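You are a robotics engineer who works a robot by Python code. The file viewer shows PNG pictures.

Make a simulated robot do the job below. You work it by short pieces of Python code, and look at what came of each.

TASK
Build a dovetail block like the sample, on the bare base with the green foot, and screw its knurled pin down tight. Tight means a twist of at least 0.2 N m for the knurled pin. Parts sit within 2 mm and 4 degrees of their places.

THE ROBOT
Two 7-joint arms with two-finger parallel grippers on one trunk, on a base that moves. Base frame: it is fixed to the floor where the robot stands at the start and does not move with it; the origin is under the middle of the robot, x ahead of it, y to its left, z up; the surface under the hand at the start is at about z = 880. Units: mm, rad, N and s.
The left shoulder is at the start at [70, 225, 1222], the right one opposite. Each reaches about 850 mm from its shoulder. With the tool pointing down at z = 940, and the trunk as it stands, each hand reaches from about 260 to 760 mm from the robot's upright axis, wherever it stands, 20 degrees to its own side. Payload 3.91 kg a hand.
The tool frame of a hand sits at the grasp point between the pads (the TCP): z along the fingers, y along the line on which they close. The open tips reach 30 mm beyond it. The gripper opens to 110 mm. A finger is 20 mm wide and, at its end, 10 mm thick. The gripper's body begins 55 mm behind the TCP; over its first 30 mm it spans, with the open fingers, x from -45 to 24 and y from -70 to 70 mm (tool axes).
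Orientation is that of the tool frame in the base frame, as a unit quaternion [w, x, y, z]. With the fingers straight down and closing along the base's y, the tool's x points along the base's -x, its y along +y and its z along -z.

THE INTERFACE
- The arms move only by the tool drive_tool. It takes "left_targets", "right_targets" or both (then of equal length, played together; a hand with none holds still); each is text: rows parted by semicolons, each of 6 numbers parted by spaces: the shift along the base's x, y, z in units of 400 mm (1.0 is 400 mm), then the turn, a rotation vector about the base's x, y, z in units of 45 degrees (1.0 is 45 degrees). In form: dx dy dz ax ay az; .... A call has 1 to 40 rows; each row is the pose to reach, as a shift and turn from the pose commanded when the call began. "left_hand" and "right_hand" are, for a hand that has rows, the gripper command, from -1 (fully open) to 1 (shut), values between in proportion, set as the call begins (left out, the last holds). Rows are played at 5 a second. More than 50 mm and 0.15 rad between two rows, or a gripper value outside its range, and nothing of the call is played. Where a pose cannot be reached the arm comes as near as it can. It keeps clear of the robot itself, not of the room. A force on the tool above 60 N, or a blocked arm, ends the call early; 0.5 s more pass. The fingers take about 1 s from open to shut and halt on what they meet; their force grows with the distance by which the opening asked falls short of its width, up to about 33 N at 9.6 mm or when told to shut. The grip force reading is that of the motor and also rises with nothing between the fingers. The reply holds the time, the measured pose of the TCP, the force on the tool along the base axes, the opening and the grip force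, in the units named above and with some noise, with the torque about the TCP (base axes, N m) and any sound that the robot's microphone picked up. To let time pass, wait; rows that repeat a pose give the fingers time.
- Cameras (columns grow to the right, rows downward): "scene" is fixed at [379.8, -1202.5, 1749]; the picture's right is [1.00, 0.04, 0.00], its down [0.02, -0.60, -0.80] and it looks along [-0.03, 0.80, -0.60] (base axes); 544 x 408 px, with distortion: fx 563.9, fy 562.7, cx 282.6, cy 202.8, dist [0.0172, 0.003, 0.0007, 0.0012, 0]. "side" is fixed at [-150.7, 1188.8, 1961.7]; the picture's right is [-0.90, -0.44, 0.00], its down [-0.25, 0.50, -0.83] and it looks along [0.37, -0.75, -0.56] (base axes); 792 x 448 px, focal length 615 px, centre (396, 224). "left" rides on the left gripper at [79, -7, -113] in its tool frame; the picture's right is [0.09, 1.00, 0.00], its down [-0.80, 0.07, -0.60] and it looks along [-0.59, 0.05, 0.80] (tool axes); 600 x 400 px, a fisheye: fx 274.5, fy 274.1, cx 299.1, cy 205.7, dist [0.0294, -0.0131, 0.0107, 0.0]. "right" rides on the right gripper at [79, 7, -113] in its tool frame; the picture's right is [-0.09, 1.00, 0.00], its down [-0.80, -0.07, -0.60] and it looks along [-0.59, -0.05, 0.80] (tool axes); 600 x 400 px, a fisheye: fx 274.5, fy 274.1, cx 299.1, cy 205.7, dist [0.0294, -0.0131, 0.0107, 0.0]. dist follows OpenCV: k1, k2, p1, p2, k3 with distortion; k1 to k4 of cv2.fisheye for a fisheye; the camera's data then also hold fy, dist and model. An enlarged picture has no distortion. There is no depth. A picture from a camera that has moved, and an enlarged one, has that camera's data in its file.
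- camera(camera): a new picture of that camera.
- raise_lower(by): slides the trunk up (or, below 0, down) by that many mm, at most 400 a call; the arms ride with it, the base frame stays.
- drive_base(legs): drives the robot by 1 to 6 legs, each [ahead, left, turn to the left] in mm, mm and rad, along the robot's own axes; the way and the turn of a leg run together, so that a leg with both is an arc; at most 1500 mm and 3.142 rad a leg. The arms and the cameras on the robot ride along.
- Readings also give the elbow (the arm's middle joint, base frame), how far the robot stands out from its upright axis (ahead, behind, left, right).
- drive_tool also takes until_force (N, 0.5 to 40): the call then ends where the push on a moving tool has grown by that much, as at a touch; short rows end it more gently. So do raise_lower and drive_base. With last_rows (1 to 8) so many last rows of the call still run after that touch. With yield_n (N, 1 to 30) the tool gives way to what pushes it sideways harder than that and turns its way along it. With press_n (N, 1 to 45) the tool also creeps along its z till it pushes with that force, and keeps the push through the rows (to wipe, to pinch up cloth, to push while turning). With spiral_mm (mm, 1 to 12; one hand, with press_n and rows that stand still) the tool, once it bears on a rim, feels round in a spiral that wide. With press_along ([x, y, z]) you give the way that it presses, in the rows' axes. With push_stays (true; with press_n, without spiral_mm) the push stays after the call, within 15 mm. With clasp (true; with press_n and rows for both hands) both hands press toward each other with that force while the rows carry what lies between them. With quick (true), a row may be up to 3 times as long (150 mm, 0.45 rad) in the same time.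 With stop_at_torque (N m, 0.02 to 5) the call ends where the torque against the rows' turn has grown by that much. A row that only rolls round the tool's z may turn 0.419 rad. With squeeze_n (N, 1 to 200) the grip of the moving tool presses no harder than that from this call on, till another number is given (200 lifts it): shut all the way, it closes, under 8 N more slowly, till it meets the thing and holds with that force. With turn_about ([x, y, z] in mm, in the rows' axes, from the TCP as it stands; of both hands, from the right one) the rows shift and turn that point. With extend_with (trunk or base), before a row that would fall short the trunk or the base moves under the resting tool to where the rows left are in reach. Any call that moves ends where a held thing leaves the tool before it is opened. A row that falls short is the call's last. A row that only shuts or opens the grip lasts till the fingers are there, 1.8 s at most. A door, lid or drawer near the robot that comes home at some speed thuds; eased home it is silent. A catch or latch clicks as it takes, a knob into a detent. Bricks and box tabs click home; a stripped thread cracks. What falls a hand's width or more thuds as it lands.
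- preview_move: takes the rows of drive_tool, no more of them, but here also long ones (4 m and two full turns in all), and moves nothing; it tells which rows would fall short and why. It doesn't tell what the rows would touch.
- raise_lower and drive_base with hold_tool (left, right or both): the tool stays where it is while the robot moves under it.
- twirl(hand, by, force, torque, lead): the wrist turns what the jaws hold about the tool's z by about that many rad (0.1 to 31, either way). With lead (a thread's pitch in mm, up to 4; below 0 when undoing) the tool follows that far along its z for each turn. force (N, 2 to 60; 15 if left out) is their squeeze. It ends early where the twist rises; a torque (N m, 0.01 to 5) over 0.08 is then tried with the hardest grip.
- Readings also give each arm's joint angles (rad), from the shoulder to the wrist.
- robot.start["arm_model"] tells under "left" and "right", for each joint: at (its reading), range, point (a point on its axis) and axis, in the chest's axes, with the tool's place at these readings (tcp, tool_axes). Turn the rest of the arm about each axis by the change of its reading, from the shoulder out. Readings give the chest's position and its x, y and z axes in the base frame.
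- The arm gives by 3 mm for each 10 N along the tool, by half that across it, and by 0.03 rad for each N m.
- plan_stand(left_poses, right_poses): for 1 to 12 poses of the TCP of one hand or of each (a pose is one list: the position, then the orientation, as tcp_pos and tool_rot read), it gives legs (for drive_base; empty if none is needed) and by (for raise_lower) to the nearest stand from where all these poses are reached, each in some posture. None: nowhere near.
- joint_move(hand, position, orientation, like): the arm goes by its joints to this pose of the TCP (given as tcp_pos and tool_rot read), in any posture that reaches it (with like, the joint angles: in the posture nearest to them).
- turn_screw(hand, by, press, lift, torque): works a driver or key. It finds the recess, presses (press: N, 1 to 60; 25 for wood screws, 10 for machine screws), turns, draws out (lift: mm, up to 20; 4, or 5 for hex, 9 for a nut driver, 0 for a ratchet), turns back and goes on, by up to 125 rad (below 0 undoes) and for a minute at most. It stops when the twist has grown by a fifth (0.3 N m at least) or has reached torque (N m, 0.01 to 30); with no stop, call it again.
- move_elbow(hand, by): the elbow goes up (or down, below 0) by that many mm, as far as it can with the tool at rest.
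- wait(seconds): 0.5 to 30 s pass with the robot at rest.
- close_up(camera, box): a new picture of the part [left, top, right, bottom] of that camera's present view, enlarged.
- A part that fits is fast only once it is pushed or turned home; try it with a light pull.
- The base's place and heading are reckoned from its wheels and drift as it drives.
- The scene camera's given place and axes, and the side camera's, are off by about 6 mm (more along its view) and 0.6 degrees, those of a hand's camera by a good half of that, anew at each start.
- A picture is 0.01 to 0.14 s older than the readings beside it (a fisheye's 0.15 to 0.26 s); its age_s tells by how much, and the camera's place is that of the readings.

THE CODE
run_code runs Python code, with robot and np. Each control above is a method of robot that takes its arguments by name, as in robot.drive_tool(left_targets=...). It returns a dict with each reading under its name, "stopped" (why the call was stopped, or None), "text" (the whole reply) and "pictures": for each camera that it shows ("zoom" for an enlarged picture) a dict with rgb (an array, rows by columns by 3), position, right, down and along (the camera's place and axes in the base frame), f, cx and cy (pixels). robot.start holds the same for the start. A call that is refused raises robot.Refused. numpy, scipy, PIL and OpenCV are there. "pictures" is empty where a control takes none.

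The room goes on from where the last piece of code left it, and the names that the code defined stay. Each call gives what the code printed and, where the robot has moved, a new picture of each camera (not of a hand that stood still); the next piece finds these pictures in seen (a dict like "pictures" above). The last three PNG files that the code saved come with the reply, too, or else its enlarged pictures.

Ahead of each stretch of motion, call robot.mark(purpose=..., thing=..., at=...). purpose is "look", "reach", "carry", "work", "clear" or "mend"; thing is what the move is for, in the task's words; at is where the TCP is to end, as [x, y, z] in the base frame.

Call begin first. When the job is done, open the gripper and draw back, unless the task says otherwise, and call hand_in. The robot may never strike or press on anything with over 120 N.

Request:
begin()

```text
The code runs in /workdir/runs/start0.
time_s: 0.0
left_tcp_pos: [371.9, 51.0, 1143.2]
left_tool_rot: [-0.001, 0.0, 1.0, 0.001]
left_contact_force: [-0.2, -0.4, 0.0]
left_torque: [0.01, 0.02, 0.02]
left_width: 110.0
left_grasp_force: 0.1
left_joint angles: [2.688, 0.34, -2.124, 2.068, -0.948, 0.857, -3.005]
left_elbow: [204.9, 308.5, 1477.4]
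right_tcp_pos: [352.1, -315.2, 1236.0]
right_tool_rot: [-0.001, 0.0, 1.0, 0.001]
right_contact_force: [0.0, 0.6, -0.3]
right_torque: [-0.01, -0.02, -0.02]
right_width: 109.9
right_grasp_force: 0.2
right_joint angles: [0.113, 2.489, 0.365, 2.019, -1.464, 1.016, 2.21]
right_elbow: [60.8, -400.8, 1465.2]
trunk travel left (down, up): [-717.0, 223.0]
robot x, y, heading: [-1.1, 2.0, -0.004]
stands out: [418.0, 265.0, 379.0, 482.0]
chest position: [4.5, -1.1, 1223.1]
chest axes: [[1.0, 0.0, -0.0027], [0.0, 1.0, 0.001], [0.0027, -0.001, 1.0]]
at 0 s; pictures: scene, right, left, side
```

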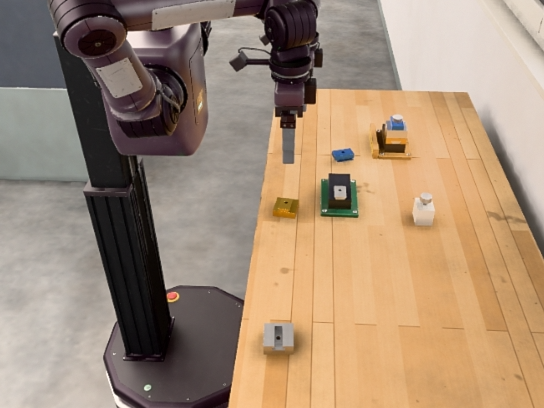

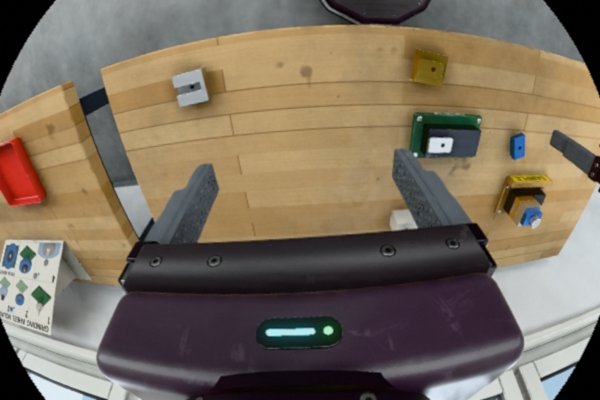

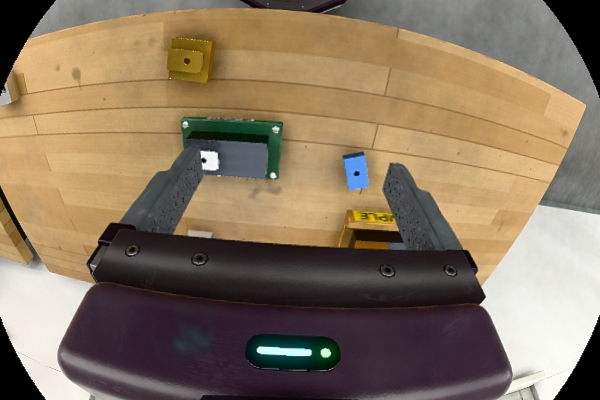

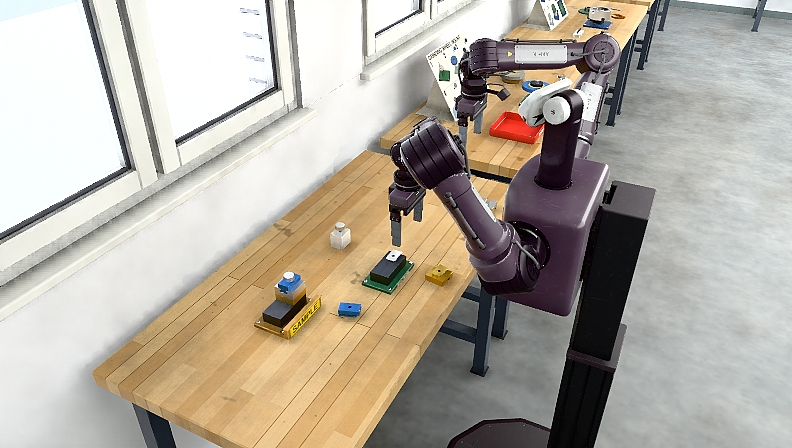

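```python
from PIL import Image
import cv2
def save(p,name,s=1):
    im=Image.fromarray(np.asarray(p['rgb']).astype('uint8'))
    if s!=1: im=im.resize((int(im.width*s),int(im.height*s)),Image.LANCZOS)
    im.save(name)
def zoom(cam,box,name=None):
    r=robot.close_up(camera=cam,box=box); p=r['pictures']['zoom']
    if name: save(p,name)
    return p
print(robot.start.keys())
print({k:{kk:(vv if kk!='rgb' else np.asarray(vv).shape) for kk,vv in v.items()} for k,v in robot.start['pictures'].items()})
z1=zoom('scene',[355,100,430,170],'a.png')
z2=zoom('side',[245,260,335,345],'b.png')
z3=zoom('right',[485,165,565,240],'c.png')
print({k:(v if k!='rgb' else np.asarray(v).shape) for k,v in z1.items()})
```

```text
dict_keys(['stopped', 'text', 'time_s', 'left_tcp_pos', 'left_tool_rot', 'left_contact_force', 'left_torque', 'left_width', 'left_grasp_force', 'left_joint angles', 'left_elbow', 'right_tcp_pos', 'right_tool_rot', 'right_contact_force', 'right_torque', 'right_width', 'right_grasp_force', 'right_joint angles', 'right_elbow', 'trunk travel left (down, up)', 'robot x, y, heading', 'stands out', 'chest position', 'chest axes', 'pictures', 'arm_model'])
{'scene': {'position': array([  379.8, -1202.5,  1749. ]), 'right': array([0.9993, 0.0373, 0.    ]), 'down': array([ 0.0225, -0.6034, -0.7972]), 'along': array([-0.0297,  0.7966, -0.6038]), 'f': 563.9, 'cx': 282.6, 'cy': 202.8, 'fy': 562.7, 'dist': array([0.0172, 0.003 , 0.0007, 0.0012, 0.    ]), 'model': 'radial', 'age_s': 0.105, 'rgb': (408, 544, 3)}, 'right': {'position': array([ 273.4, -307.1, 1349.5]), 'right': array([8.700e-02, 9.962e-01, 9.000e-04]), 'down': array([ 0.8017, -0.0706,  0.5936]), 'along': array([ 0.5914, -0.0509, -0.8048]), 'f': 274.5, 'cx': 299.1, 'cy': 205.7, 'fy': 274.1, 'dist': array([ 0.0294, -0.0131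,  0.0107,  0.    ]), 'model': 'fisheye', 'age_s': 0.239, 'rgb': (400, 600, 3)}, 'left': {'position': array([ 293.1,   45.6, 1257.2]), 'right': array([-0.0879,  0.9961,  0.0016]), 'down': array([0.8016, 0.0698, 0.5939]), 'along': array([ 0.5914,  0.0535, -0.8045]), 'f': 274.5, 'cx': 299.1, 'cy': 205.7, 'fy': 274.1, 'dist': array([ 0.0294, -0.0131,  0.0107,  0.    ]), 'model': 'fisheye', 'age_s': 0.189, 'rgb': (400, 600, 3)}, 'side': {'position': array([-150.7, 1188.8, 1961.7]), 'right': array([-0.8968, -0.4424,  0.    ]), 'down': array([-0.2459,  0.4983, -0.8314]), 'along': array([ 0.3678, -0.7456, -0.5557]), 'f': 615.4, 'cx': 396.0, 'cy': 224.0, 'age_s': 0.077, 'rgb': (448, 792, 3)}}
{'position': array([  379.8, -1202.5,  1749. ]), 'right': array([0.9993, 0.0373, 0.    ]), 'down': array([ 0.0225, -0.6034, -0.7972]), 'along': array([-0.0297,  0.7966, -0.6038]), 'f': 3293.8, 'cx': -368.8, 'cy': 601.4, 'age_s': 0.105, 'rgb': (410, 544, 3)}
at 0 s; pictures: a.png, b.png, c.png
```

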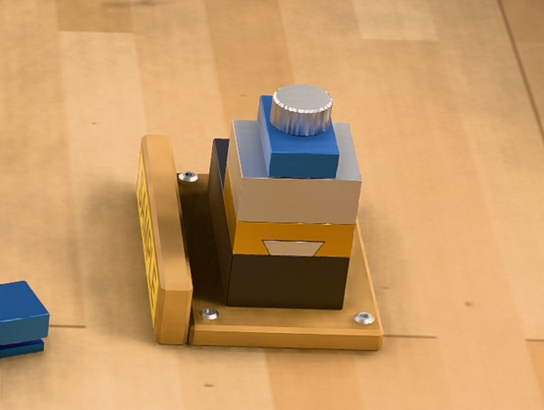

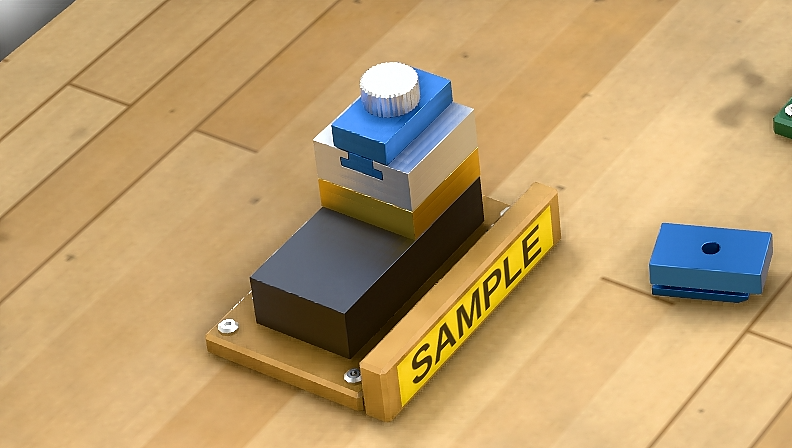

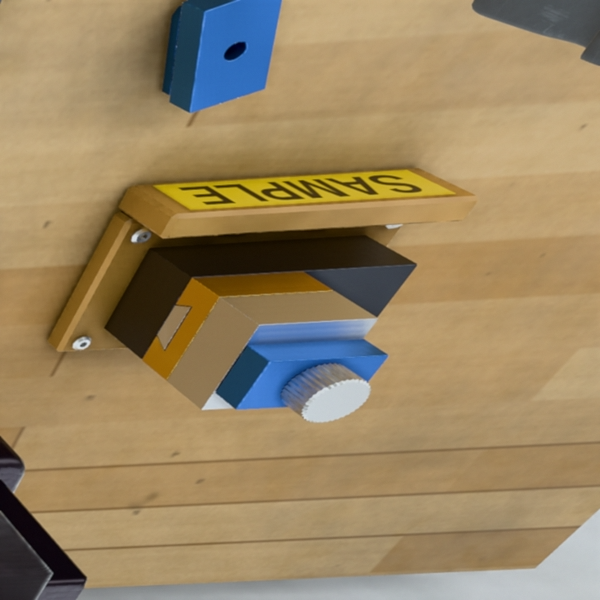

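```python
def montage(ps,name,cols=2,W=None):
    ims=[Image.fromarray(np.asarray(p['rgb'] if isinstance(p,dict) else p).astype('uint8')) for p in ps]
    w=max(i.width for i in ims);h=max(i.height for i in ims)
    rows=(len(ims)+cols-1)//cols
    M=Image.new('RGB',(w*cols,h*rows))
    for k,i in enumerate(ims): M.paste(i,((k%cols)*w,(k//cols)*h))
    M.save(name)
Z={}
Z['base_s']=zoom('scene',[300,165,380,225]);Z['base_d']=zoom('side',[350,240,430,300]);Z['base_r']=zoom('right',[400,90,490,180]);Z['base_l']=zoom('left',[170,90,295,210])
montage([Z['base_s'],Z['base_d'],Z['base_r'],Z['base_l']],'a.png')
Z['gold_s']=zoom('scene',[260,188,312,228]);Z['gold_d']=zoom('side',[414,255,464,295]);Z['gold_r']=zoom('right',[400,38,460,98]);Z['gold_l']=zoom('left',[155,25,225,95])
montage([Z['gold_s'],Z['gold_d'],Z['gold_r'],Z['gold_l']],'b.png')
Z['sil_s']=zoom('scene',[250,315,310,360]);Z['sil_r']=zoom('right',[160,57,220,117]);Z['pin_s']=zoom('scene',[395,188,455,233]);Z['pin_d']=zoom('side',[315,215,365,255])
montage([Z['sil_s'],Z['sil_r'],Z['pin_s'],Z['pin_d']],'c.png')
```

```text
at 0 s; pictures: a.png, b.png, c.png
```

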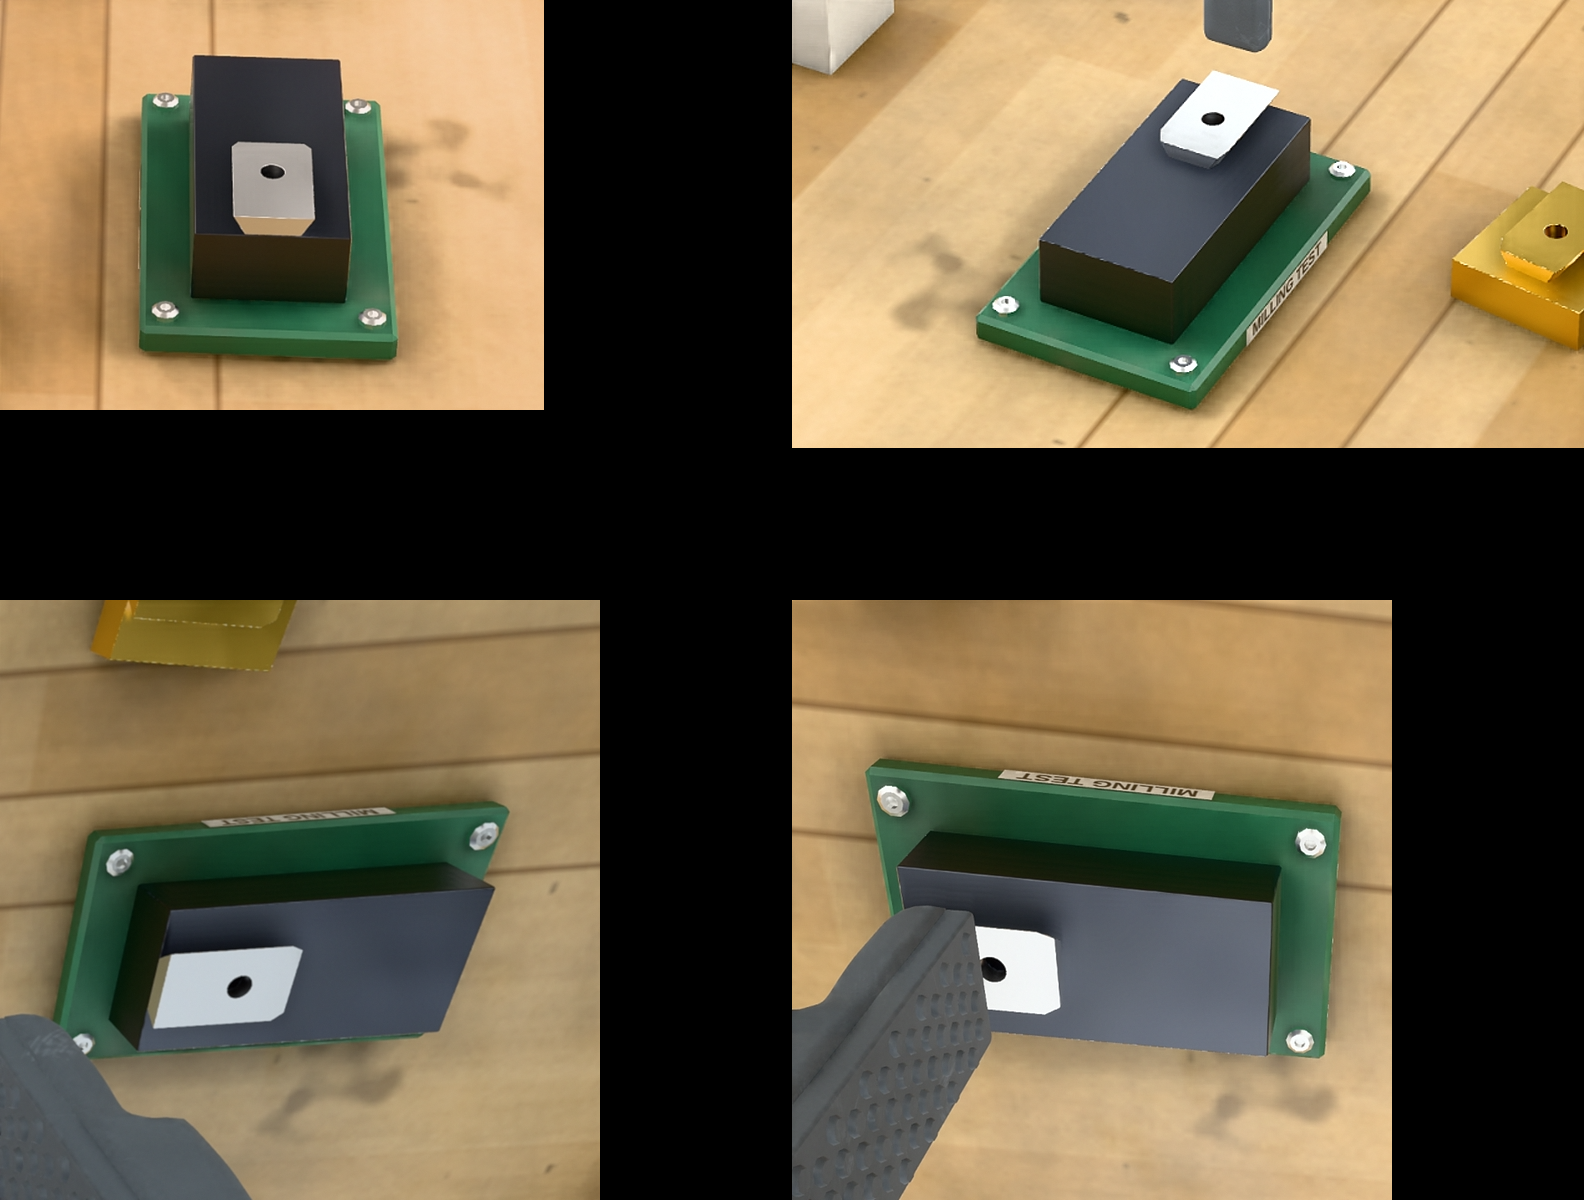

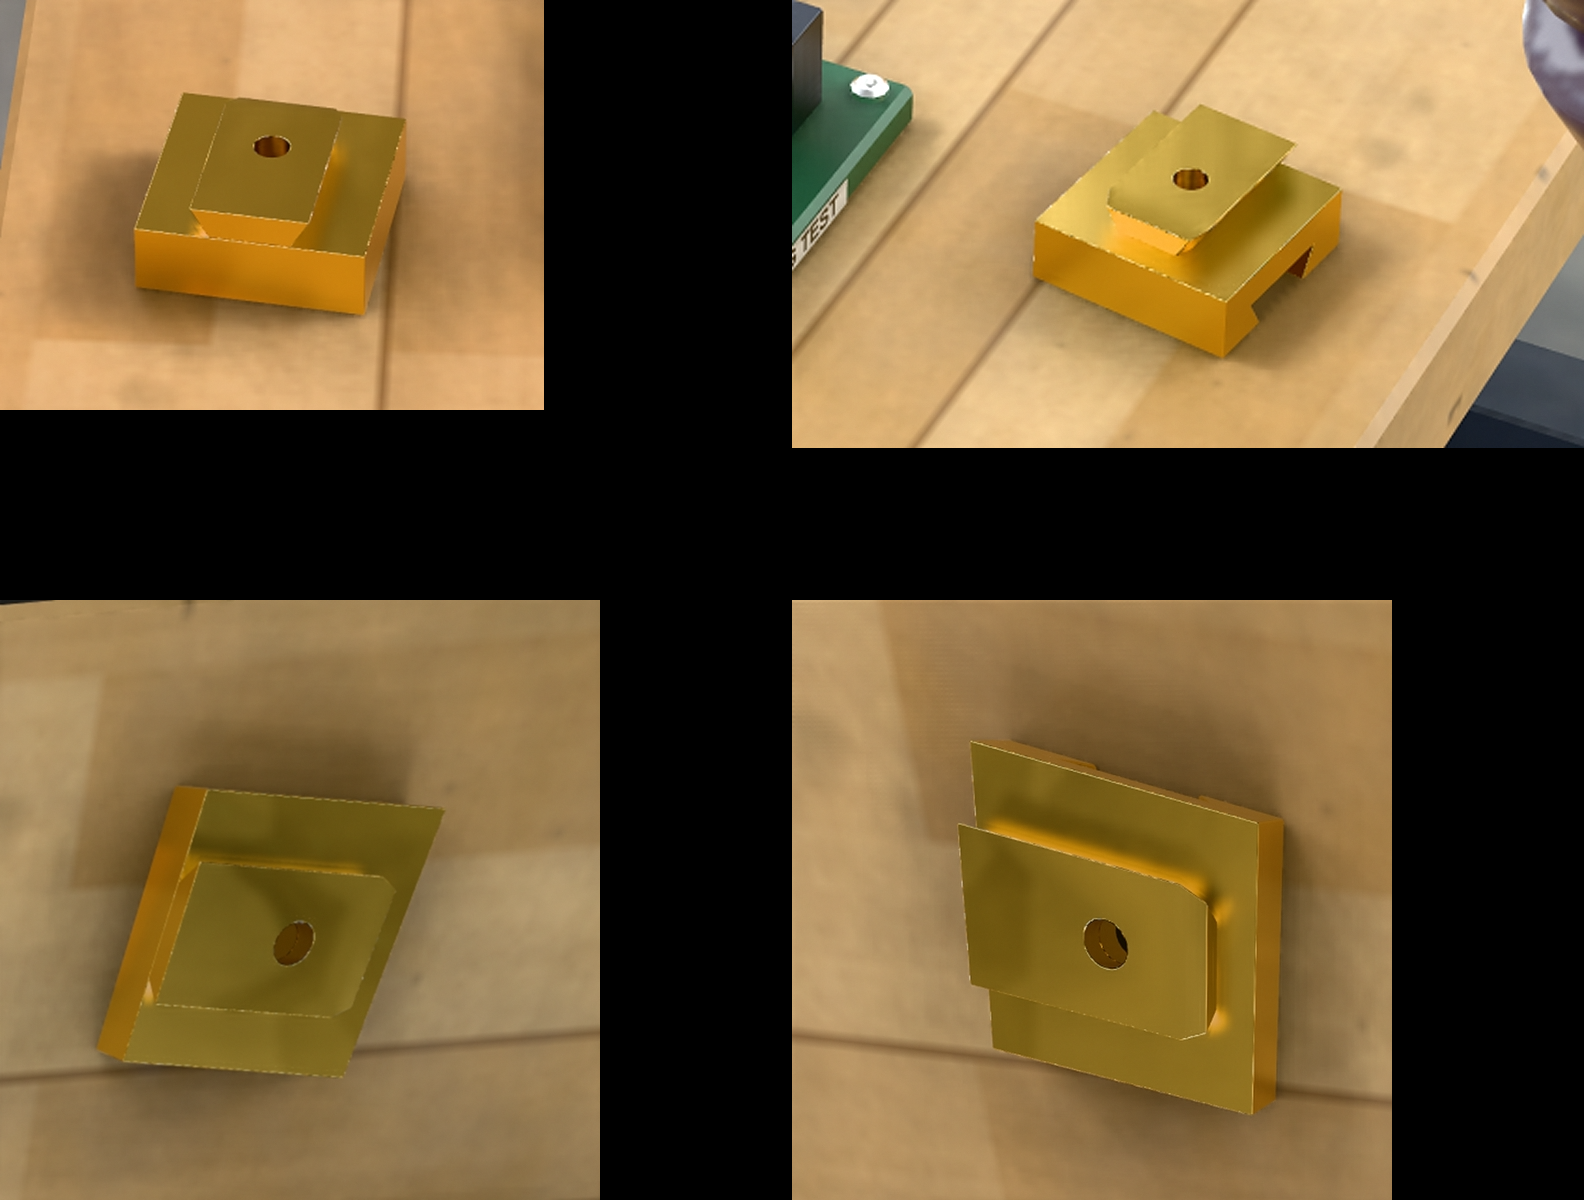

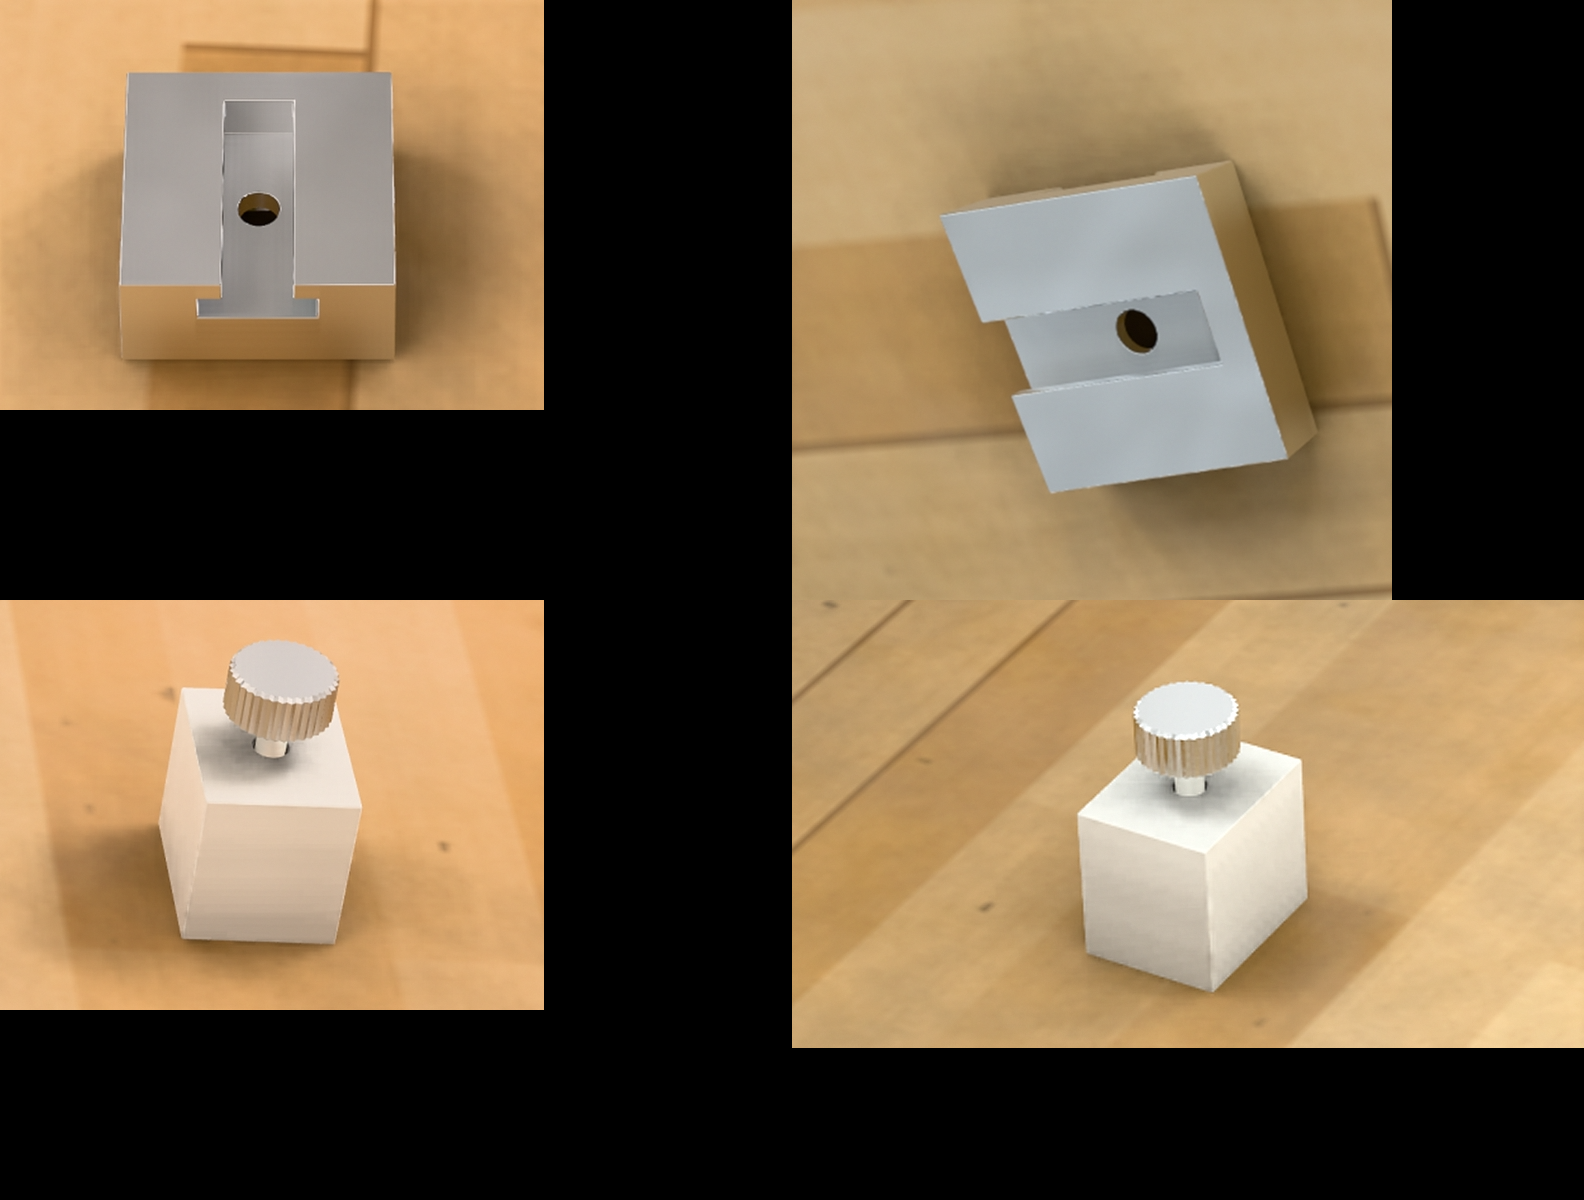

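```python
Z['blue_s']=zoom('scene',[323,140,363,170]);Z['blue_d']=zoom('side',[328,296,372,324]);Z['blue_r']=zoom('right',[497,125,539,167]);Z['blue_l']=zoom('left',[328,143,386,201])
montage([Z['blue_s'],Z['blue_d'],Z['blue_r'],Z['blue_l']],'a.png')
Z['sam_s']=zoom('scene',[365,110,425,165]);Z['sam_d']=zoom('side',[262,266,322,316]);Z['sam_r']=zoom('right',[497,180,553,236]);Z['sam_l']=zoom('left',[330,190,420,280])
montage([Z['sam_s'],Z['sam_d'],Z['sam_r'],Z['sam_l']],'b.png')
print(robot.start['arm_model'])
```

```text
{'left': {'at': [2.68728, 0.33982, -2.12337, 2.06734, -0.94736, 0.85643, -3.00493], 'range': [[-1.15192, 2.96706], [-0.40143, 2.56563], [-2.56563, 2.56563], [0.03491, 2.51327], [-1.46608, 1.46608], [-2.00713, 2.00713], [-3.00197, 3.00197]], 'point': [[66.6, 156.2, 0.2], [66.6, 226.2, 0.2], [103.7, 256.3, 76.5], [202.0, 310.4, 255.1], [308.4, 62.1, 161.9], [364.8, 54.4, 113.0], [365.0, 54.3, 58.0]], 'axis': [[0.0, -1.0, 0.001], [-0.8998, 0.0004, 0.4364], [-0.4114, -0.3341, -0.848], [0.6895, 0.4944, -0.5293], [-0.6457, 0.0885, -0.7585], [0.1362, 0.9907, -0.0003], [-0.0045, 0.0009, 1.0]], 'slides': [False, False, False, False, False, False, False], 'tcp': [365.6, 54.2, -77.0], 'tool_axes': [[-1.0, 0.0, -0.0045], [0.0, 1.0, -0.0009], [0.0045, -0.0009, -1.0]]}, 'right': {'at': [0.11257, 2.48919, 0.3646, 2.02004, -1.46363, 1.01596, 2.20871], 'range': [[-1.15192, 2.96706], [-0.40143, 2.56563], [-2.56563, 2.56563], [0.03491, 2.51327], [-1.46608, 1.46608], [-2.00713, 2.00713], [-3.00197, 3.00197]], 'point': [[66.6, -153.8, 0.5], [66.6, -223.8, 0.6], [58.4, -278.4, 71.7], [57.3, -400.1, 244.0], [306.6, -260.7, 246.0], [344.8, -311.9, 206.7], [345.0, -311.9, 151.7]], 'axis': [[0.0, -1.0, 0.001], [-0.9934, -0.0001, -0.1151], [-0.0915, -0.6064, 0.7899], [-0.4195, 0.7429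, 0.5217], [0.3098, -0.423, 0.8515], [0.8035, 0.5954, 0.0035], [0.0045, -0.0003, -1.0]], 'slides': [False, False, False, False, False, False, False], 'tcp': [345.6, -311.9, 16.7], 'tool_axes': [[-1.0, 0.0003, -0.0045], [0.0003, 1.0, -0.0003], [0.0045, -0.0003, -1.0]]}}
at 0 s; pictures: a.png, b.png
```

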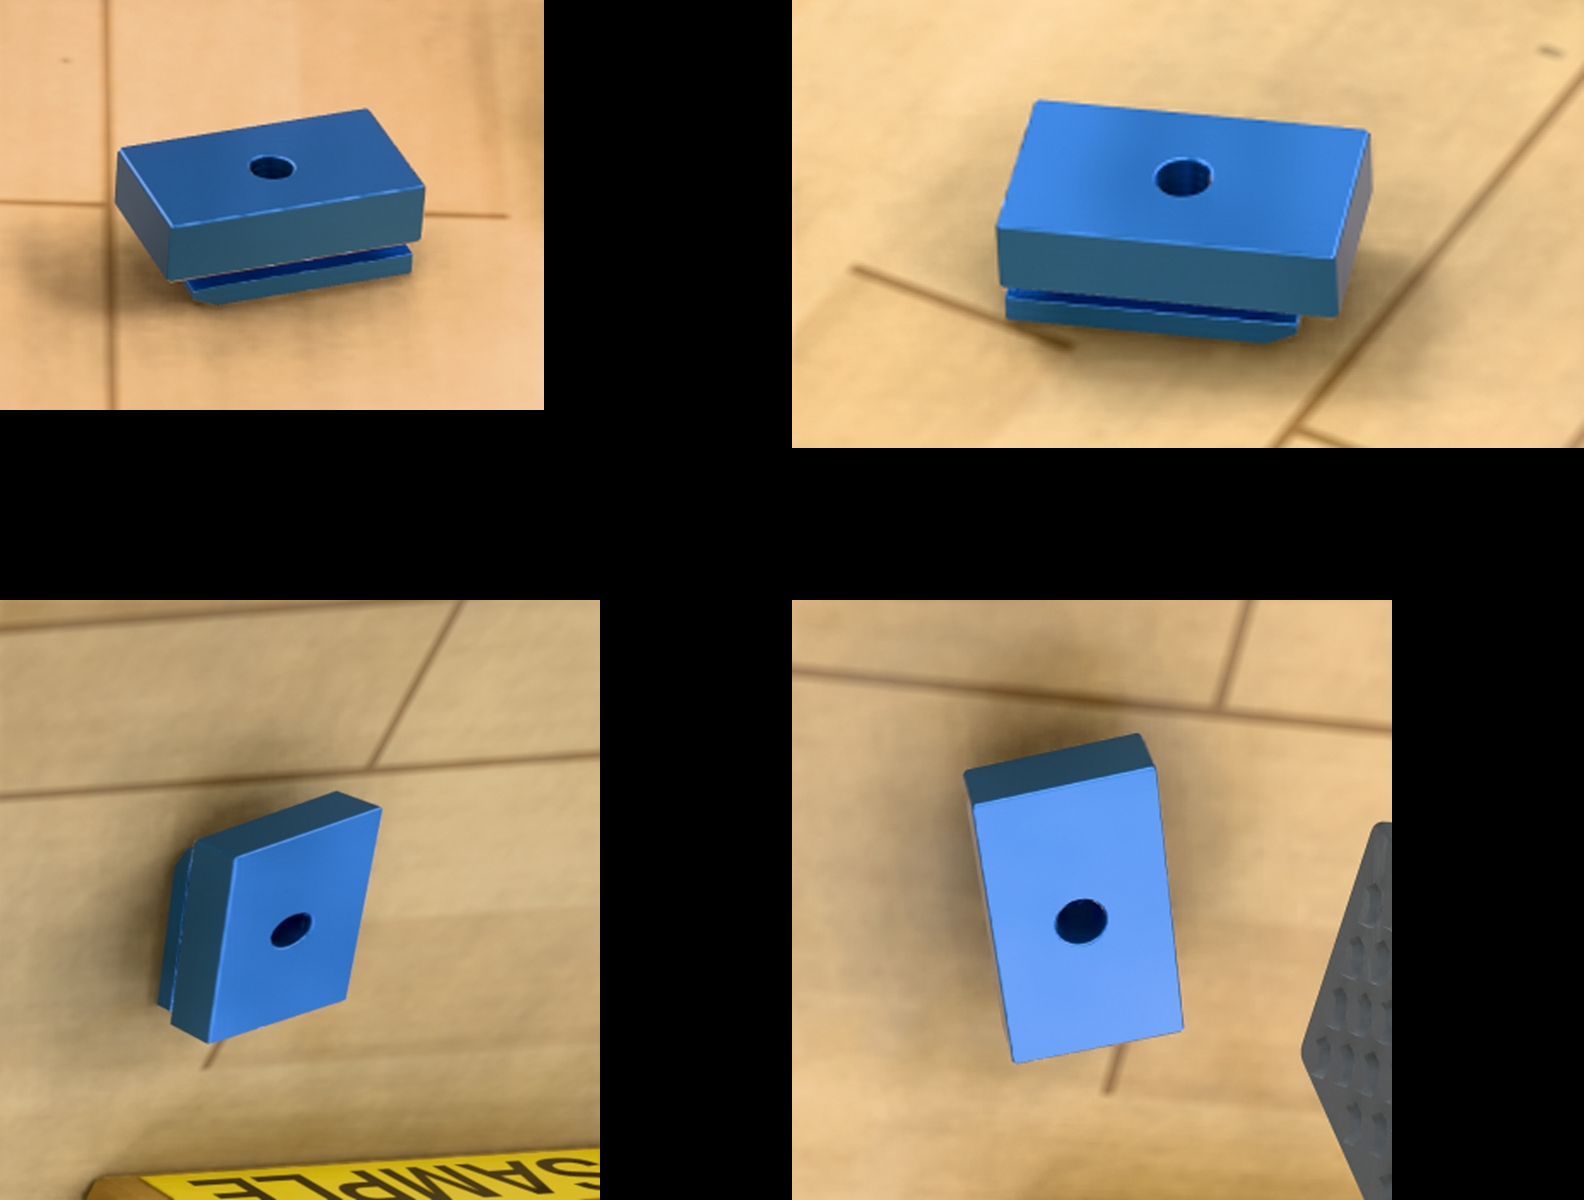

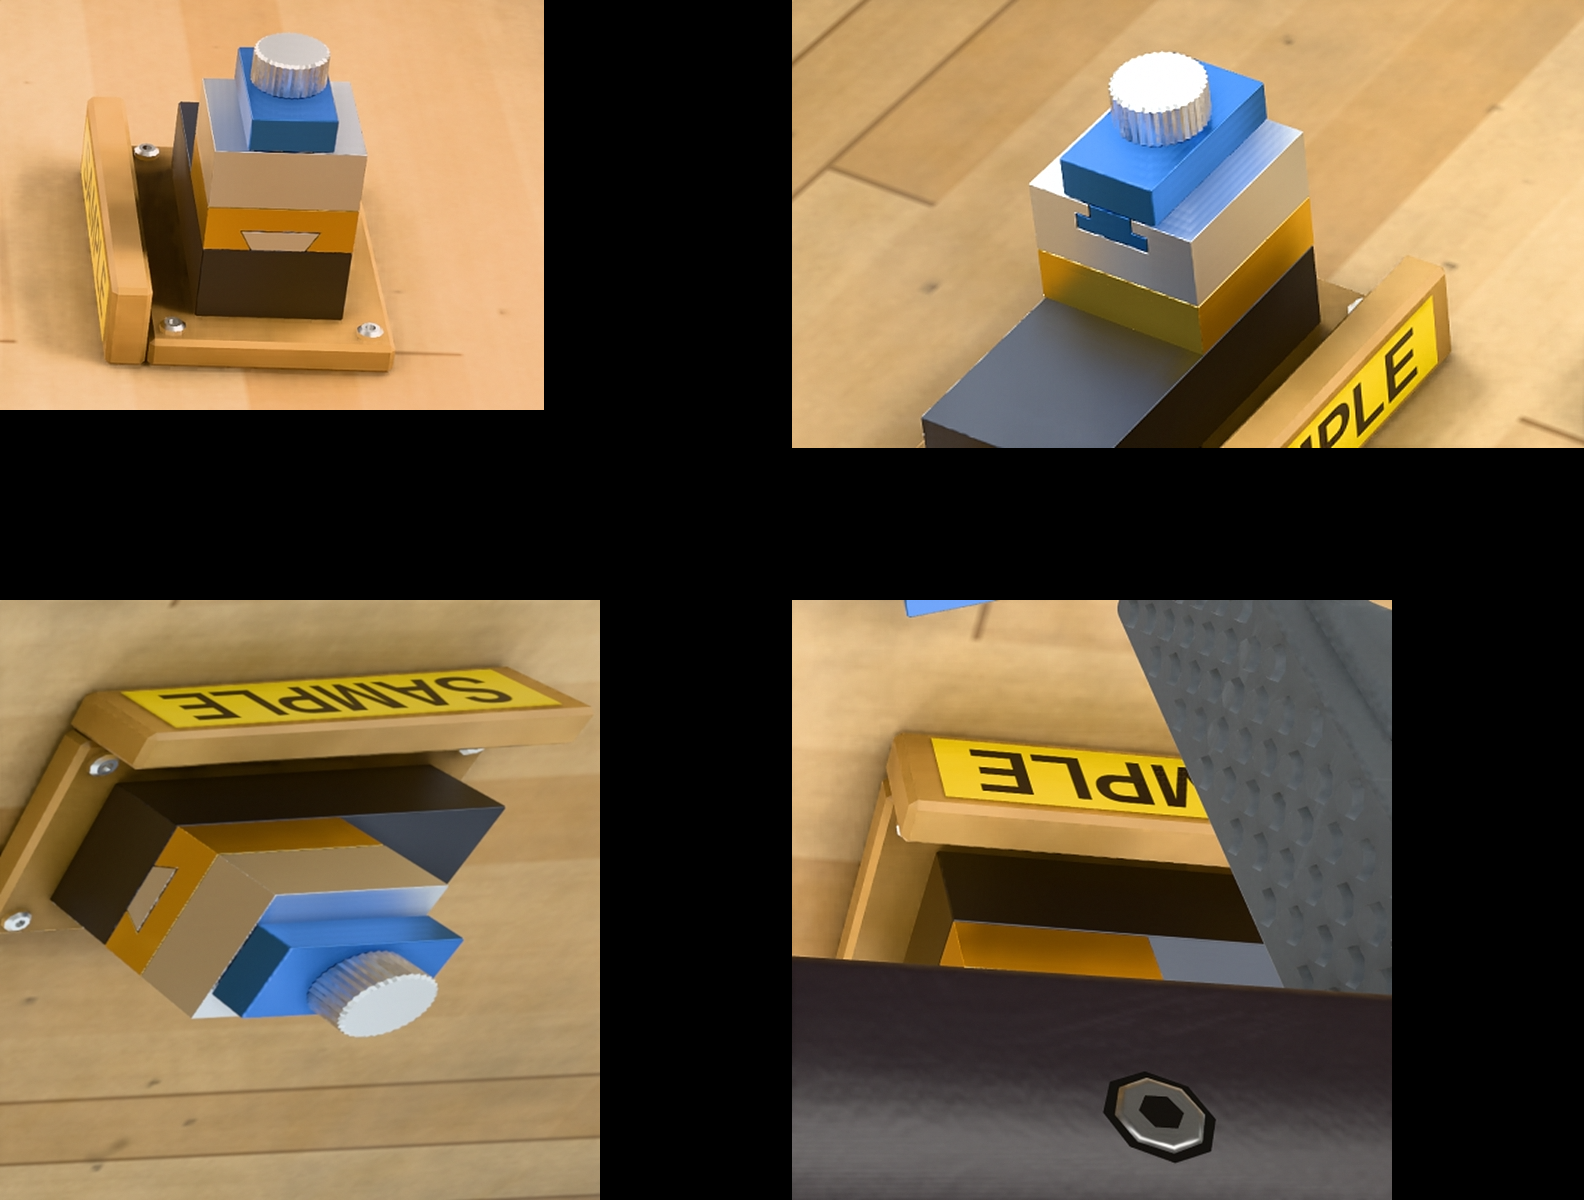

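```python
from scipy.spatial.transform import Rotation as Rot
from scipy.optimize import least_squares
def camRM(p): 
    M=np.array([p['right'],p['down'],p['along']],float)
    u,s,vt=np.linalg.svd(M); return u@vt
def proj(p,X,corr=None):
    X=np.atleast_2d(X); M=camRM(p); c=(X-p['position'])@M.T
    if corr is not None: c=Rot.from_rotvec(corr[3:]).apply(c-corr[:3])
    return np.c_[p['f']*c[:,0]/c[:,2]+p['cx'],p['f']*c[:,1]/c[:,2]+p['cy']]
for k in ['base_r','base_l','gold_l','sil_r']: print(k,{kk:v for kk,v in Z[k].items() if kk!='rgb'})
```

```text
base_r {'position': array([ 273.4, -307.1, 1349.5]), 'right': array([8.700e-02, 9.962e-01, 9.000e-04]), 'down': array([ 0.8017, -0.0706,  0.5936]), 'along': array([ 0.5914, -0.0509, -0.8048]), 'f': 1209.0, 'cx': -465.0, 'cy': 682.4, 'age_s': 0.239}
base_l {'position': array([ 293.1,   45.6, 1257.2]), 'right': array([-0.0879,  0.9961,  0.0016]), 'down': array([0.8016, 0.0698, 0.5939]), 'along': array([ 0.5914,  0.0535, -0.8045]), 'f': 1148.6, 'cx': 617.2, 'cy': 567.2, 'age_s': 0.189}
gold_l {'position': array([ 293.1,   45.6, 1257.2]), 'right': array([-0.0879,  0.9961,  0.0016]), 'down': array([0.8016, 0.0698, 0.5939]), 'along': array([ 0.5914,  0.0535, -0.8045]), 'f': 1440.4, 'cx': 998.2, 'cy': 1227.5, 'age_s': 0.189}
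sil_r {'position': array([ 273.4, -307.1, 1349.5]), 'right': array([8.700e-02, 9.962e-01, 9.000e-04]), 'down': array([ 0.8017, -0.0706,  0.5936]), 'along': array([ 0.5914, -0.0509, -0.8048]), 'f': 1914.3, 'cx': 1179.6, 'cy': 1257.7, 'age_s': 0.239}
at 0 s; pictures: none, as the robot has not moved
```

```python
P0=dict(zt=880,W=50,Lb=80,zf=8,hb=26,th=8,tw=13,hg=16,hs=20,bw=13,bh=12,bl=25,bt=10,sw=6.5,Tw=11,Td=9,Tl=4,
 bx=470,by=-60,ba=0,gx=350,gy=-70,ga=0,sx=350,sy=-540,sa=0,ux=500,uy=190,ua=0.3,mx=620,my=200,ma=0,px=660,py=-90,pa=0,pw=20,ph=48,pz=70,pdx=0,pdy=0,mz=100)
def W_(P,o,l):
    a=P[o+'a'];c,s=np.cos(a),np.sin(a)
    return np.array([P[o+'x']+c*l[0]-s*l[1],P[o+'y']+s*l[0]+c*l[1],P['zt']+l[2]])
def pt(P,o,n,sx=0,sy=0):
    h=P['W']/2; zb=P['zf']+P['hb']
    if o in 'bm':
        yy=-h if sy<0 else P['Lb']
        l={'bt':(sx*h,yy,zb),'bb':(sx*h,yy,P['zf']),'tt':(sx*P['tw'],-h,zb+P['th']),'h':(0,0,zb+P['th']),
           'gt':(sx*h,sy*h,zb+P['hg']),'st':(sx*h,sy*h,zb+P['hg']+P['hs']),'ut':(sx*P['bw'],sy*P['bl'],zb+P['hg']+P['hs']+P['bh']),'p':(0,0,P['mz'])}[n]
    elif o=='g': l={'t':(sx*h,sy*h,P['hg']),'b':(sx*h,sy*h,0),'tt':(sx*P['tw'],-h,P['hg']+P['th']),'h':(0,0,P['hg']+P['th'])}[n]
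    elif o=='s': l={'t':(sx*h,sy*h,P['hs']),'b':(sx*h,sy*h,0),'sl':(sx*P['sw'],-h,P['hs']),'Tb':(sx*P['Tw'],-h,P['hs']-P['Td']),'Tt':(sx*P['Tw'],-h,P['hs']-P['Tl']),'h':(0,0,P['hs']-P['Td'])}[n]
    elif o=='u': l={'t':(sx*P['bl'],sy*P['bw'],P['bt']+P['bh']),'b':(sx*P['bl'],sy*P['bw'],P['bt']),'h':(0,0,P['bt']+P['bh'])}[n]
    elif o=='p': l={'t':(sx*P['pw'],sy*P['pw'],P['ph']),'b':(sx*P['pw'],sy*P['pw'],0),'p':(P['pdx'],P['pdy'],P['pz'])}[n]
    return W_(P,o,l)
OB={
'base_s':('b',"bt-- 195 234;bt+- 350 238;bt++ 340 60;bt-+ 193 56;bb-- 192 296;bb+- 346 301;tt-- 234 217;tt+- 314 219;h00 272.5 171.5"),
'base_d':('b',"bt++ 248 239;bt-+ 380 281;bt-- 519 118;bt+- 390 79;bb++ 249 300;bb-+ 381 342;bb-- 517 177;h00 421 119;tt-- 486 91;tt+- 423 71"),
'base_r':('b',"bt-- 171 310;bt-+ 494 287;bt++ 439 431;bt+- 139 450;bb-- 139 285;bb-+ 447 263;h00 239.5 386;tt-- 171 354;tt+- 154 427"),
'base_l':('b',"bt-- 107 266;bt-+ 479 303;bt++ 475 455;bb-- 139 231;bb-+ 489 267;h00 201 369"),
'gold_s':('g',"t-- 136 229;t+- 364 257;t++ 405 119;t-+ 183 93;b-- 137 287;b+- 363 314;tt-- 191 209;tt+- 308 222;h00 271.5 146"),
'gold_d':('g',"t++ 244 222;t-+ 433 301;t-- 549 189;t+- 362 112;b++ 242 277;b-+ 432 357;b-- 547 243;tt+- 409 104;tt-- 504 144;h00 398.5 179"),
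'gold_r':('g',"t-- 208 190;t-+ 444 209;t++ 343 477;t+- 124 461;b-- 177 186;b+- 98 450;tt-- 200 262;tt+- 157 404;h00 294 343"),
'gold_l':('g',"t-- 179 141;t-+ 465 224;t++ 460 514;t+- 201 447;b-+ 491 219;b++ 483 498;tt-- 166 224;tt+- 179 383;h00 314 343.5"),
'sil_s':('s',"t-- 121 285;t+- 395 284;t++ 391 72;t-+ 128 73;b-- 122 359;b+- 394 358;sl-- 221 285;sl+- 294 285;Tb-- 198 317;Tb+- 318 317;Tt-- 197 299;Tt+- 318 298;h00 259 209"),
'sil_r':('s',"t-- 150 215;t-+ 404 177;t++ 495 458;t+- 259 492;b-+ 439 160;b++ 525 432;sl-- 191 322;sl+- 221 396;h00 345 331"),
'blue_s':('u',"t-- 173 226;t+- 425 184;t++ 368 108;t-+ 119 150;b-- 168 281;b+- 421 239;h00 272 167"),
'blue_d':('u',"t++ 205 226;t-+ 545 258;t-- 577 129;t+- 244 99;b++ 208 286;b-+ 546 318;h00 392 177"),
'blue_r':('u',"t-- 234 258;t-+ 382 207;t++ 346 399;t+- 210 444;b-- 195 242;b-+ 337 191;b+- 171 423;h00 291 330"),
'blue_l':('u',"t-- 182 204;t-+ 365 166;t++ 392 430;t+- 222 463;b-- 172 171;b-+ 349 133;h00 289 321"),
'sam_s':('m',"bb-- 196 315;bb+- 343 319;bt-- 202 249;bt+- 352 252;gt-- 206 208;gt+- 358 211;st-- 212 152;st+- 366 155;st++ 351 82;st-+ 204 79;ut-- 252 120;ut+- 336 121;bt-+ 179 102;p00 292 51"),
'sam_d':('m',"st++ 238 184;st-+ 402 240;st-- 511 132;gt++ 247 250;gt-+ 407 307;gt-- 518 197;bt-- 521 245;bt++ 130 417;ut++ 269 160;ut-+ 360 191;ut-- 472 83;p00 367 83"),
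'sam_r':('m',"bt-- 179 227;bt-+ 504 207;bt+- 107 345;bb-- 117 184;bb+- 52 300;bb-+ 432 166;gt-- 218 255;gt+- 142 374;gt-+ 381 245;st-- 275 295;st+- 193 418;st-+ 447 285"),
'pin_s':('p',"t-- 208 202;t+- 361 206;t-+ 182 88;b-- 182 338;b+- 335 343;p00 284 70.5"),
'pin_d':('p',"t++ 286 215;t-+ 414 253;t-- 509 161;b++ 295 352;b-+ 421 392;b-- 515 297;p00 394 110")}
sg={'-':-1,'+':1,'0':0}
obs=[]
for k,(o,s) in OB.items():
    for e in s.split(';'):
        n,u,v=e.split(); obs.append((k,o,n[:-2],sg[n[-2]],sg[n[-1]],float(u),float(v)))
keys=list(P0); cams='sdrl'
def unpack(x): return dict(zip(keys,x[:len(keys)])),{c:x[len(keys)+6*i:len(keys)+6*i+6] for i,c in enumerate(cams)}
def res(x):
    P,C=unpack(x); r=[]
    for k,o,n,a,b,u,v in obs: r+=list((proj(Z[k],pt(P,o,n,a,b),C[k[-1]])[0]-[u,v])/1.0)
    for c in cams:
        s=[4,4,7,.007,.007,.007] if c in 'sd' else [2,2,3,.004,.004,.004]
        r+=list(C[c]/s)
    return np.array(r)
sol=least_squares(res,np.r_[[P0[k] for k in keys],np.zeros(24)],x_scale='jac')
P,C=unpack(sol.x); cov=np.linalg.inv(sol.jac.T@sol.jac); sd=np.sqrt(np.diag(cov))
for i,k in enumerate(keys): print(k,round(P[k],3),'+-',round(sd[i],3),end=' | ')
print(); print({c:np.round(v,4) for c,v in C.items()}); r=res(sol.x); print(np.std(r[:-24]),np.abs(r).max())
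```

```text
zt 880.393 +- 2.212 | W 55.321 +- 0.183 | Lb 85.112 +- 0.3 | zf 13.473 +- 0.195 | hb 28.476 +- 0.177 | th 8.044 +- 0.116 | tw 14.118 +- 0.081 | hg 17.926 +- 0.121 | hs 24.21 +- 0.147 | bw 15.626 +- 0.067 | bh 13.096 +- 0.106 | bl 27.564 +- 0.099 | bt 10.545 +- 0.19 | sw 7.445 +- 0.1 | Tw 12.294 +- 0.11 | Td 10.438 +- 0.208 | Tl 4.554 +- 0.254 | bx 469.87 +- 1.676 | by -68.534 +- 1.453 | ba -0.016 +- 0.002 | gx 338.147 +- 1.561 | gy -91.669 +- 1.4 | ga -0.155 +- 0.002 | sx 339.887 +- 1.675 | sy -501.03 +- 1.836 | sa 0.043 +- 0.002 | ux 487.629 +- 1.76 | uy 149.68 +- 1.72 | ua 0.328 +- 0.002 | mx 634.172 +- 2.018 | my 198.397 +- 1.896 | ma -0.016 +- 0.002 | px 670.571 +- 2.038 | py -112.423 +- 1.604 | pa -0.021 +- 0.004 | pw 21.455 +- 0.097 | ph 45.626 +- 0.236 | pz 71.353 +- 0.356 | pdx -1.332 +- 0.223 | pdy 0.404 +- 0.308 | mz 111.329 +- 0.497 | 
{'s': array([-4.0750e-01, -1.0843e+00,  8.8055e+00,  2.0000e-03,  5.9000e-03,
        2.8000e-03]), 'd': array([ 1.2637e+00,  2.2743e+00,  8.9830e-01, -8.2000e-03, -3.4000e-03,
        1.7000e-03]), 'r': array([-2.2902e+00,  2.7215e+00, -3.2712e+00, -5.3000e-03,  5.1000e-03,
       -4.0000e-04]), 'l': array([ 1.6206e+00, -1.5877e+00,  3.1111e+00,  7.4000e-03,  4.1000e-03,
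        1.5000e-03])}
1.7151146332885325 11.0710339513235
at 0 s; pictures: none, as the robot has not moved
```

```python
r=res(sol.x)[:-24].reshape(-1,2)
for o,e in zip(obs,r):
    if np.abs(e).max()>2: print(o,np.round(e,1))
```

```text
('sil_s', 's', 'b', -1, -1, 122.0, 359.0) [2.1 0.6]
('blue_s', 'u', 't', -1, 1, 119.0, 150.0) [-0.2 -2.2]
('sam_s', 'm', 'gt', -1, -1, 206.0, 208.0) [ 2.1 -0.1]
('sam_s', 'm', 'st', -1, -1, 212.0, 152.0) [ 3.3 -0.8]
('sam_s', 'm', 'ut', 1, -1, 336.0, 121.0) [1.8 2.3]
('sam_d', 'm', 'st', -1, 1, 402.0, 240.0) [-2.7  1.3]
('sam_r', 'm', 'bt', 1, -1, 107.0, 345.0) [-2.5 -0. ]
('pin_s', 'p', 't', -1, -1, 208.0, 202.0) [-6.6 -4.3]
('pin_s', 'p', 't', 1, -1, 361.0, 206.0) [ 7.9 -1.8]
('pin_s', 'p', 't', -1, 1, 182.0, 88.0) [-0.6 10.6]
('pin_s', 'p', 'b', -1, -1, 182.0, 338.0) [-5.2 -4.4]
('pin_s', 'p', 'b', 1, -1, 335.0, 343.0) [ 5.8 -2.8]
('pin_d', 'p', 't', 1, 1, 286.0, 215.0) [-2.5 -8.2]
('pin_d', 'p', 't', -1, 1, 414.0, 253.0) [ 7.  -3.8]
('pin_d', 'p', 't', -1, -1, 509.0, 161.0) [-4.3  8.1]
('pin_d', 'p', 'b', 1, 1, 295.0, 352.0) [-2.1 -5.5]
('pin_d', 'p', 'b', -1, 1, 421.0, 392.0) [ 7.6 -2.5]
('pin_d', 'p', 'b', -1, -1, 515.0, 297.0) [-3.9 11.1]
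at 0 s; pictures: none, as the robot has not moved
```

```python
P0=dict(P); P0['pl']=24; P0['dWs']=0; P0['dWg']=0
_pt=pt
def pt(P,o,n,sx=0,sy=0):
    if o=='p' and n!='p': return W_(P,o,(sx*P['pw'],sy*P['pl'],P['ph'] if n=='t' else 0))
    if o=='s' or n=='st': P=dict(P,W=P['W']+P['dWs'])
    if o=='g' or n=='gt': P=dict(P,W=P['W']+P['dWg'])
    return _pt(P,o,n,sx,sy)
keys=list(P0)
sol=least_squares(res,np.r_[[P0[k] for k in keys],np.zeros(24)],x_scale='jac')
P,C=unpack(sol.x); cov=np.linalg.inv(sol.jac.T@sol.jac); sd=np.sqrt(np.diag(cov))
for i,k in enumerate(keys): print(k,round(P[k],3),'+-',round(sd[i],3),end=' | ')
print(); print({c:np.round(v,4) for c,v in C.items()}); r=res(sol.x); print(np.std(r[:-24]),np.abs(r).max())
r=res(sol.x)[:-24].reshape(-1,2)
for o,e in zip(obs,r):
    if np.abs(e).max()>1.6: print(o,np.round(e,1))
np.set_printoptions(suppress=True,precision=3,linewidth=160)
Z['fl_l']=zoom('left',[130,120,230,220]);Z['fr_l']=zoom('left',[360,140,460,240]);Z['fl_r']=zoom('right',[150,145,250,245]);Z['fr_r']=zoom('right',[370,130,470,230])
montage([Z['fl_l'],Z['fr_l'],Z['fl_r'],Z['fr_r']],'a.png')
Z['f_s']=zoom('scene',[230,85,350,175]);Z['f_d']=zoom('side',[350,170,470,255]);Z['f2_d']=zoom('side',[420,80,540,160]);Z['sil_d']=zoom('side',[470,185,520,225])
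montage([Z['f_s'],Z['f_d'],Z['f2_d'],Z['sil_d']],'b.png')
```

```text
zt 881.059 +- 2.211 | W 55.013 +- 0.212 | Lb 85.266 +- 0.304 | zf 12.744 +- 0.196 | hb 28.536 +- 0.178 | th 8.054 +- 0.116 | tw 14.107 +- 0.081 | hg 17.79 +- 0.122 | hs 24.081 +- 0.147 | bw 15.621 +- 0.067 | bh 13.083 +- 0.106 | bl 27.535 +- 0.099 | bt 10.139 +- 0.191 | sw 7.435 +- 0.1 | Tw 12.255 +- 0.11 | Td 10.407 +- 0.207 | Tl 4.531 +- 0.253 | bx 468.117 +- 1.677 | by -68.335 +- 1.455 | ba -0.016 +- 0.002 | gx 336.411 +- 1.562 | gy -91.364 +- 1.4 | ga -0.155 +- 0.002 | sx 338.289 +- 1.676 | sy -500.934 +- 1.836 | sa 0.043 +- 0.002 | ux 485.727 +- 1.761 | uy 150.023 +- 1.721 | ua 0.329 +- 0.002 | mx 632.276 +- 2.018 | my 198.697 +- 1.896 | ma -0.016 +- 0.002 | px 667.366 +- 2.037 | py -111.866 +- 1.602 | pa -0.012 +- 0.004 | pw 19.745 +- 0.11 | ph 45.142 +- 0.236 | pz 69.86 +- 0.356 | pdx -0.01 +- 0.226 | pdy 0.071 +- 0.309 | mz 110.338 +- 0.497 | pl 24.756 +- 0.156 | dWs 0.406 +- 0.139 | dWg 0.291 +- 0.133 | 
{'s': array([ 1.34810e+00,  2.42270e+00,  1.11291e+01, -1.00000e-03,
        8.40000e-03, -3.00000e-04]), 'd': array([-0.9613,  0.1886,  1.4385, -0.0067, -0.0053,  0.0043]), 'r': array([-2.0582e+00,  2.7483e+00, -4.3589e+00, -7.7000e-03,  5.2000e-03,
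        2.0000e-04]), 'l': array([ 1.8499e+00, -2.2594e+00,  1.9975e+00,  5.8000e-03,  3.3000e-03,
        1.8000e-03])}
0.7553447107438879 2.902106982446071
('base_d', 'b', 'tt', 1, -1, 423.0, 71.0) [-1.7  0.5]
('gold_d', 'g', 't', 1, 1, 244.0, 222.0) [ 0.5 -1.7]
('sil_s', 's', 'b', -1, -1, 122.0, 359.0) [1.8 1. ]
('sil_r', 's', 'b', -1, 1, 439.0, 160.0) [1.7 1.5]
('blue_d', 'u', 't', -1, 1, 545.0, 258.0) [-1.8 -1.4]
('blue_r', 'u', 't', -1, -1, 234.0, 258.0) [ 1.7 -0.3]
('sam_s', 'm', 'bb', -1, -1, 196.0, 315.0) [-0.3 -1.6]
('sam_s', 'm', 'bb', 1, -1, 343.0, 319.0) [-1.1 -1.7]
('sam_s', 'm', 'gt', -1, -1, 206.0, 208.0) [ 2.2 -0.3]
('sam_s', 'm', 'st', -1, -1, 212.0, 152.0) [ 2.9 -0.7]
('sam_s', 'm', 'st', 1, 1, 351.0, 82.0) [-1.8 -0.1]
('sam_s', 'm', 'st', -1, 1, 204.0, 79.0) [-2.  -0.6]
('sam_s', 'm', 'ut', 1, -1, 336.0, 121.0) [1.6 1.8]
('sam_d', 'm', 'st', -1, 1, 402.0, 240.0) [-2.3  1.6]
('sam_r', 'm', 'bt', -1, 1, 504.0, 207.0) [2. 0.]
('sam_r', 'm', 'bt', 1, -1, 107.0, 345.0) [-1.7 -0.1]
at 0 s; pictures: a.png, b.png
```

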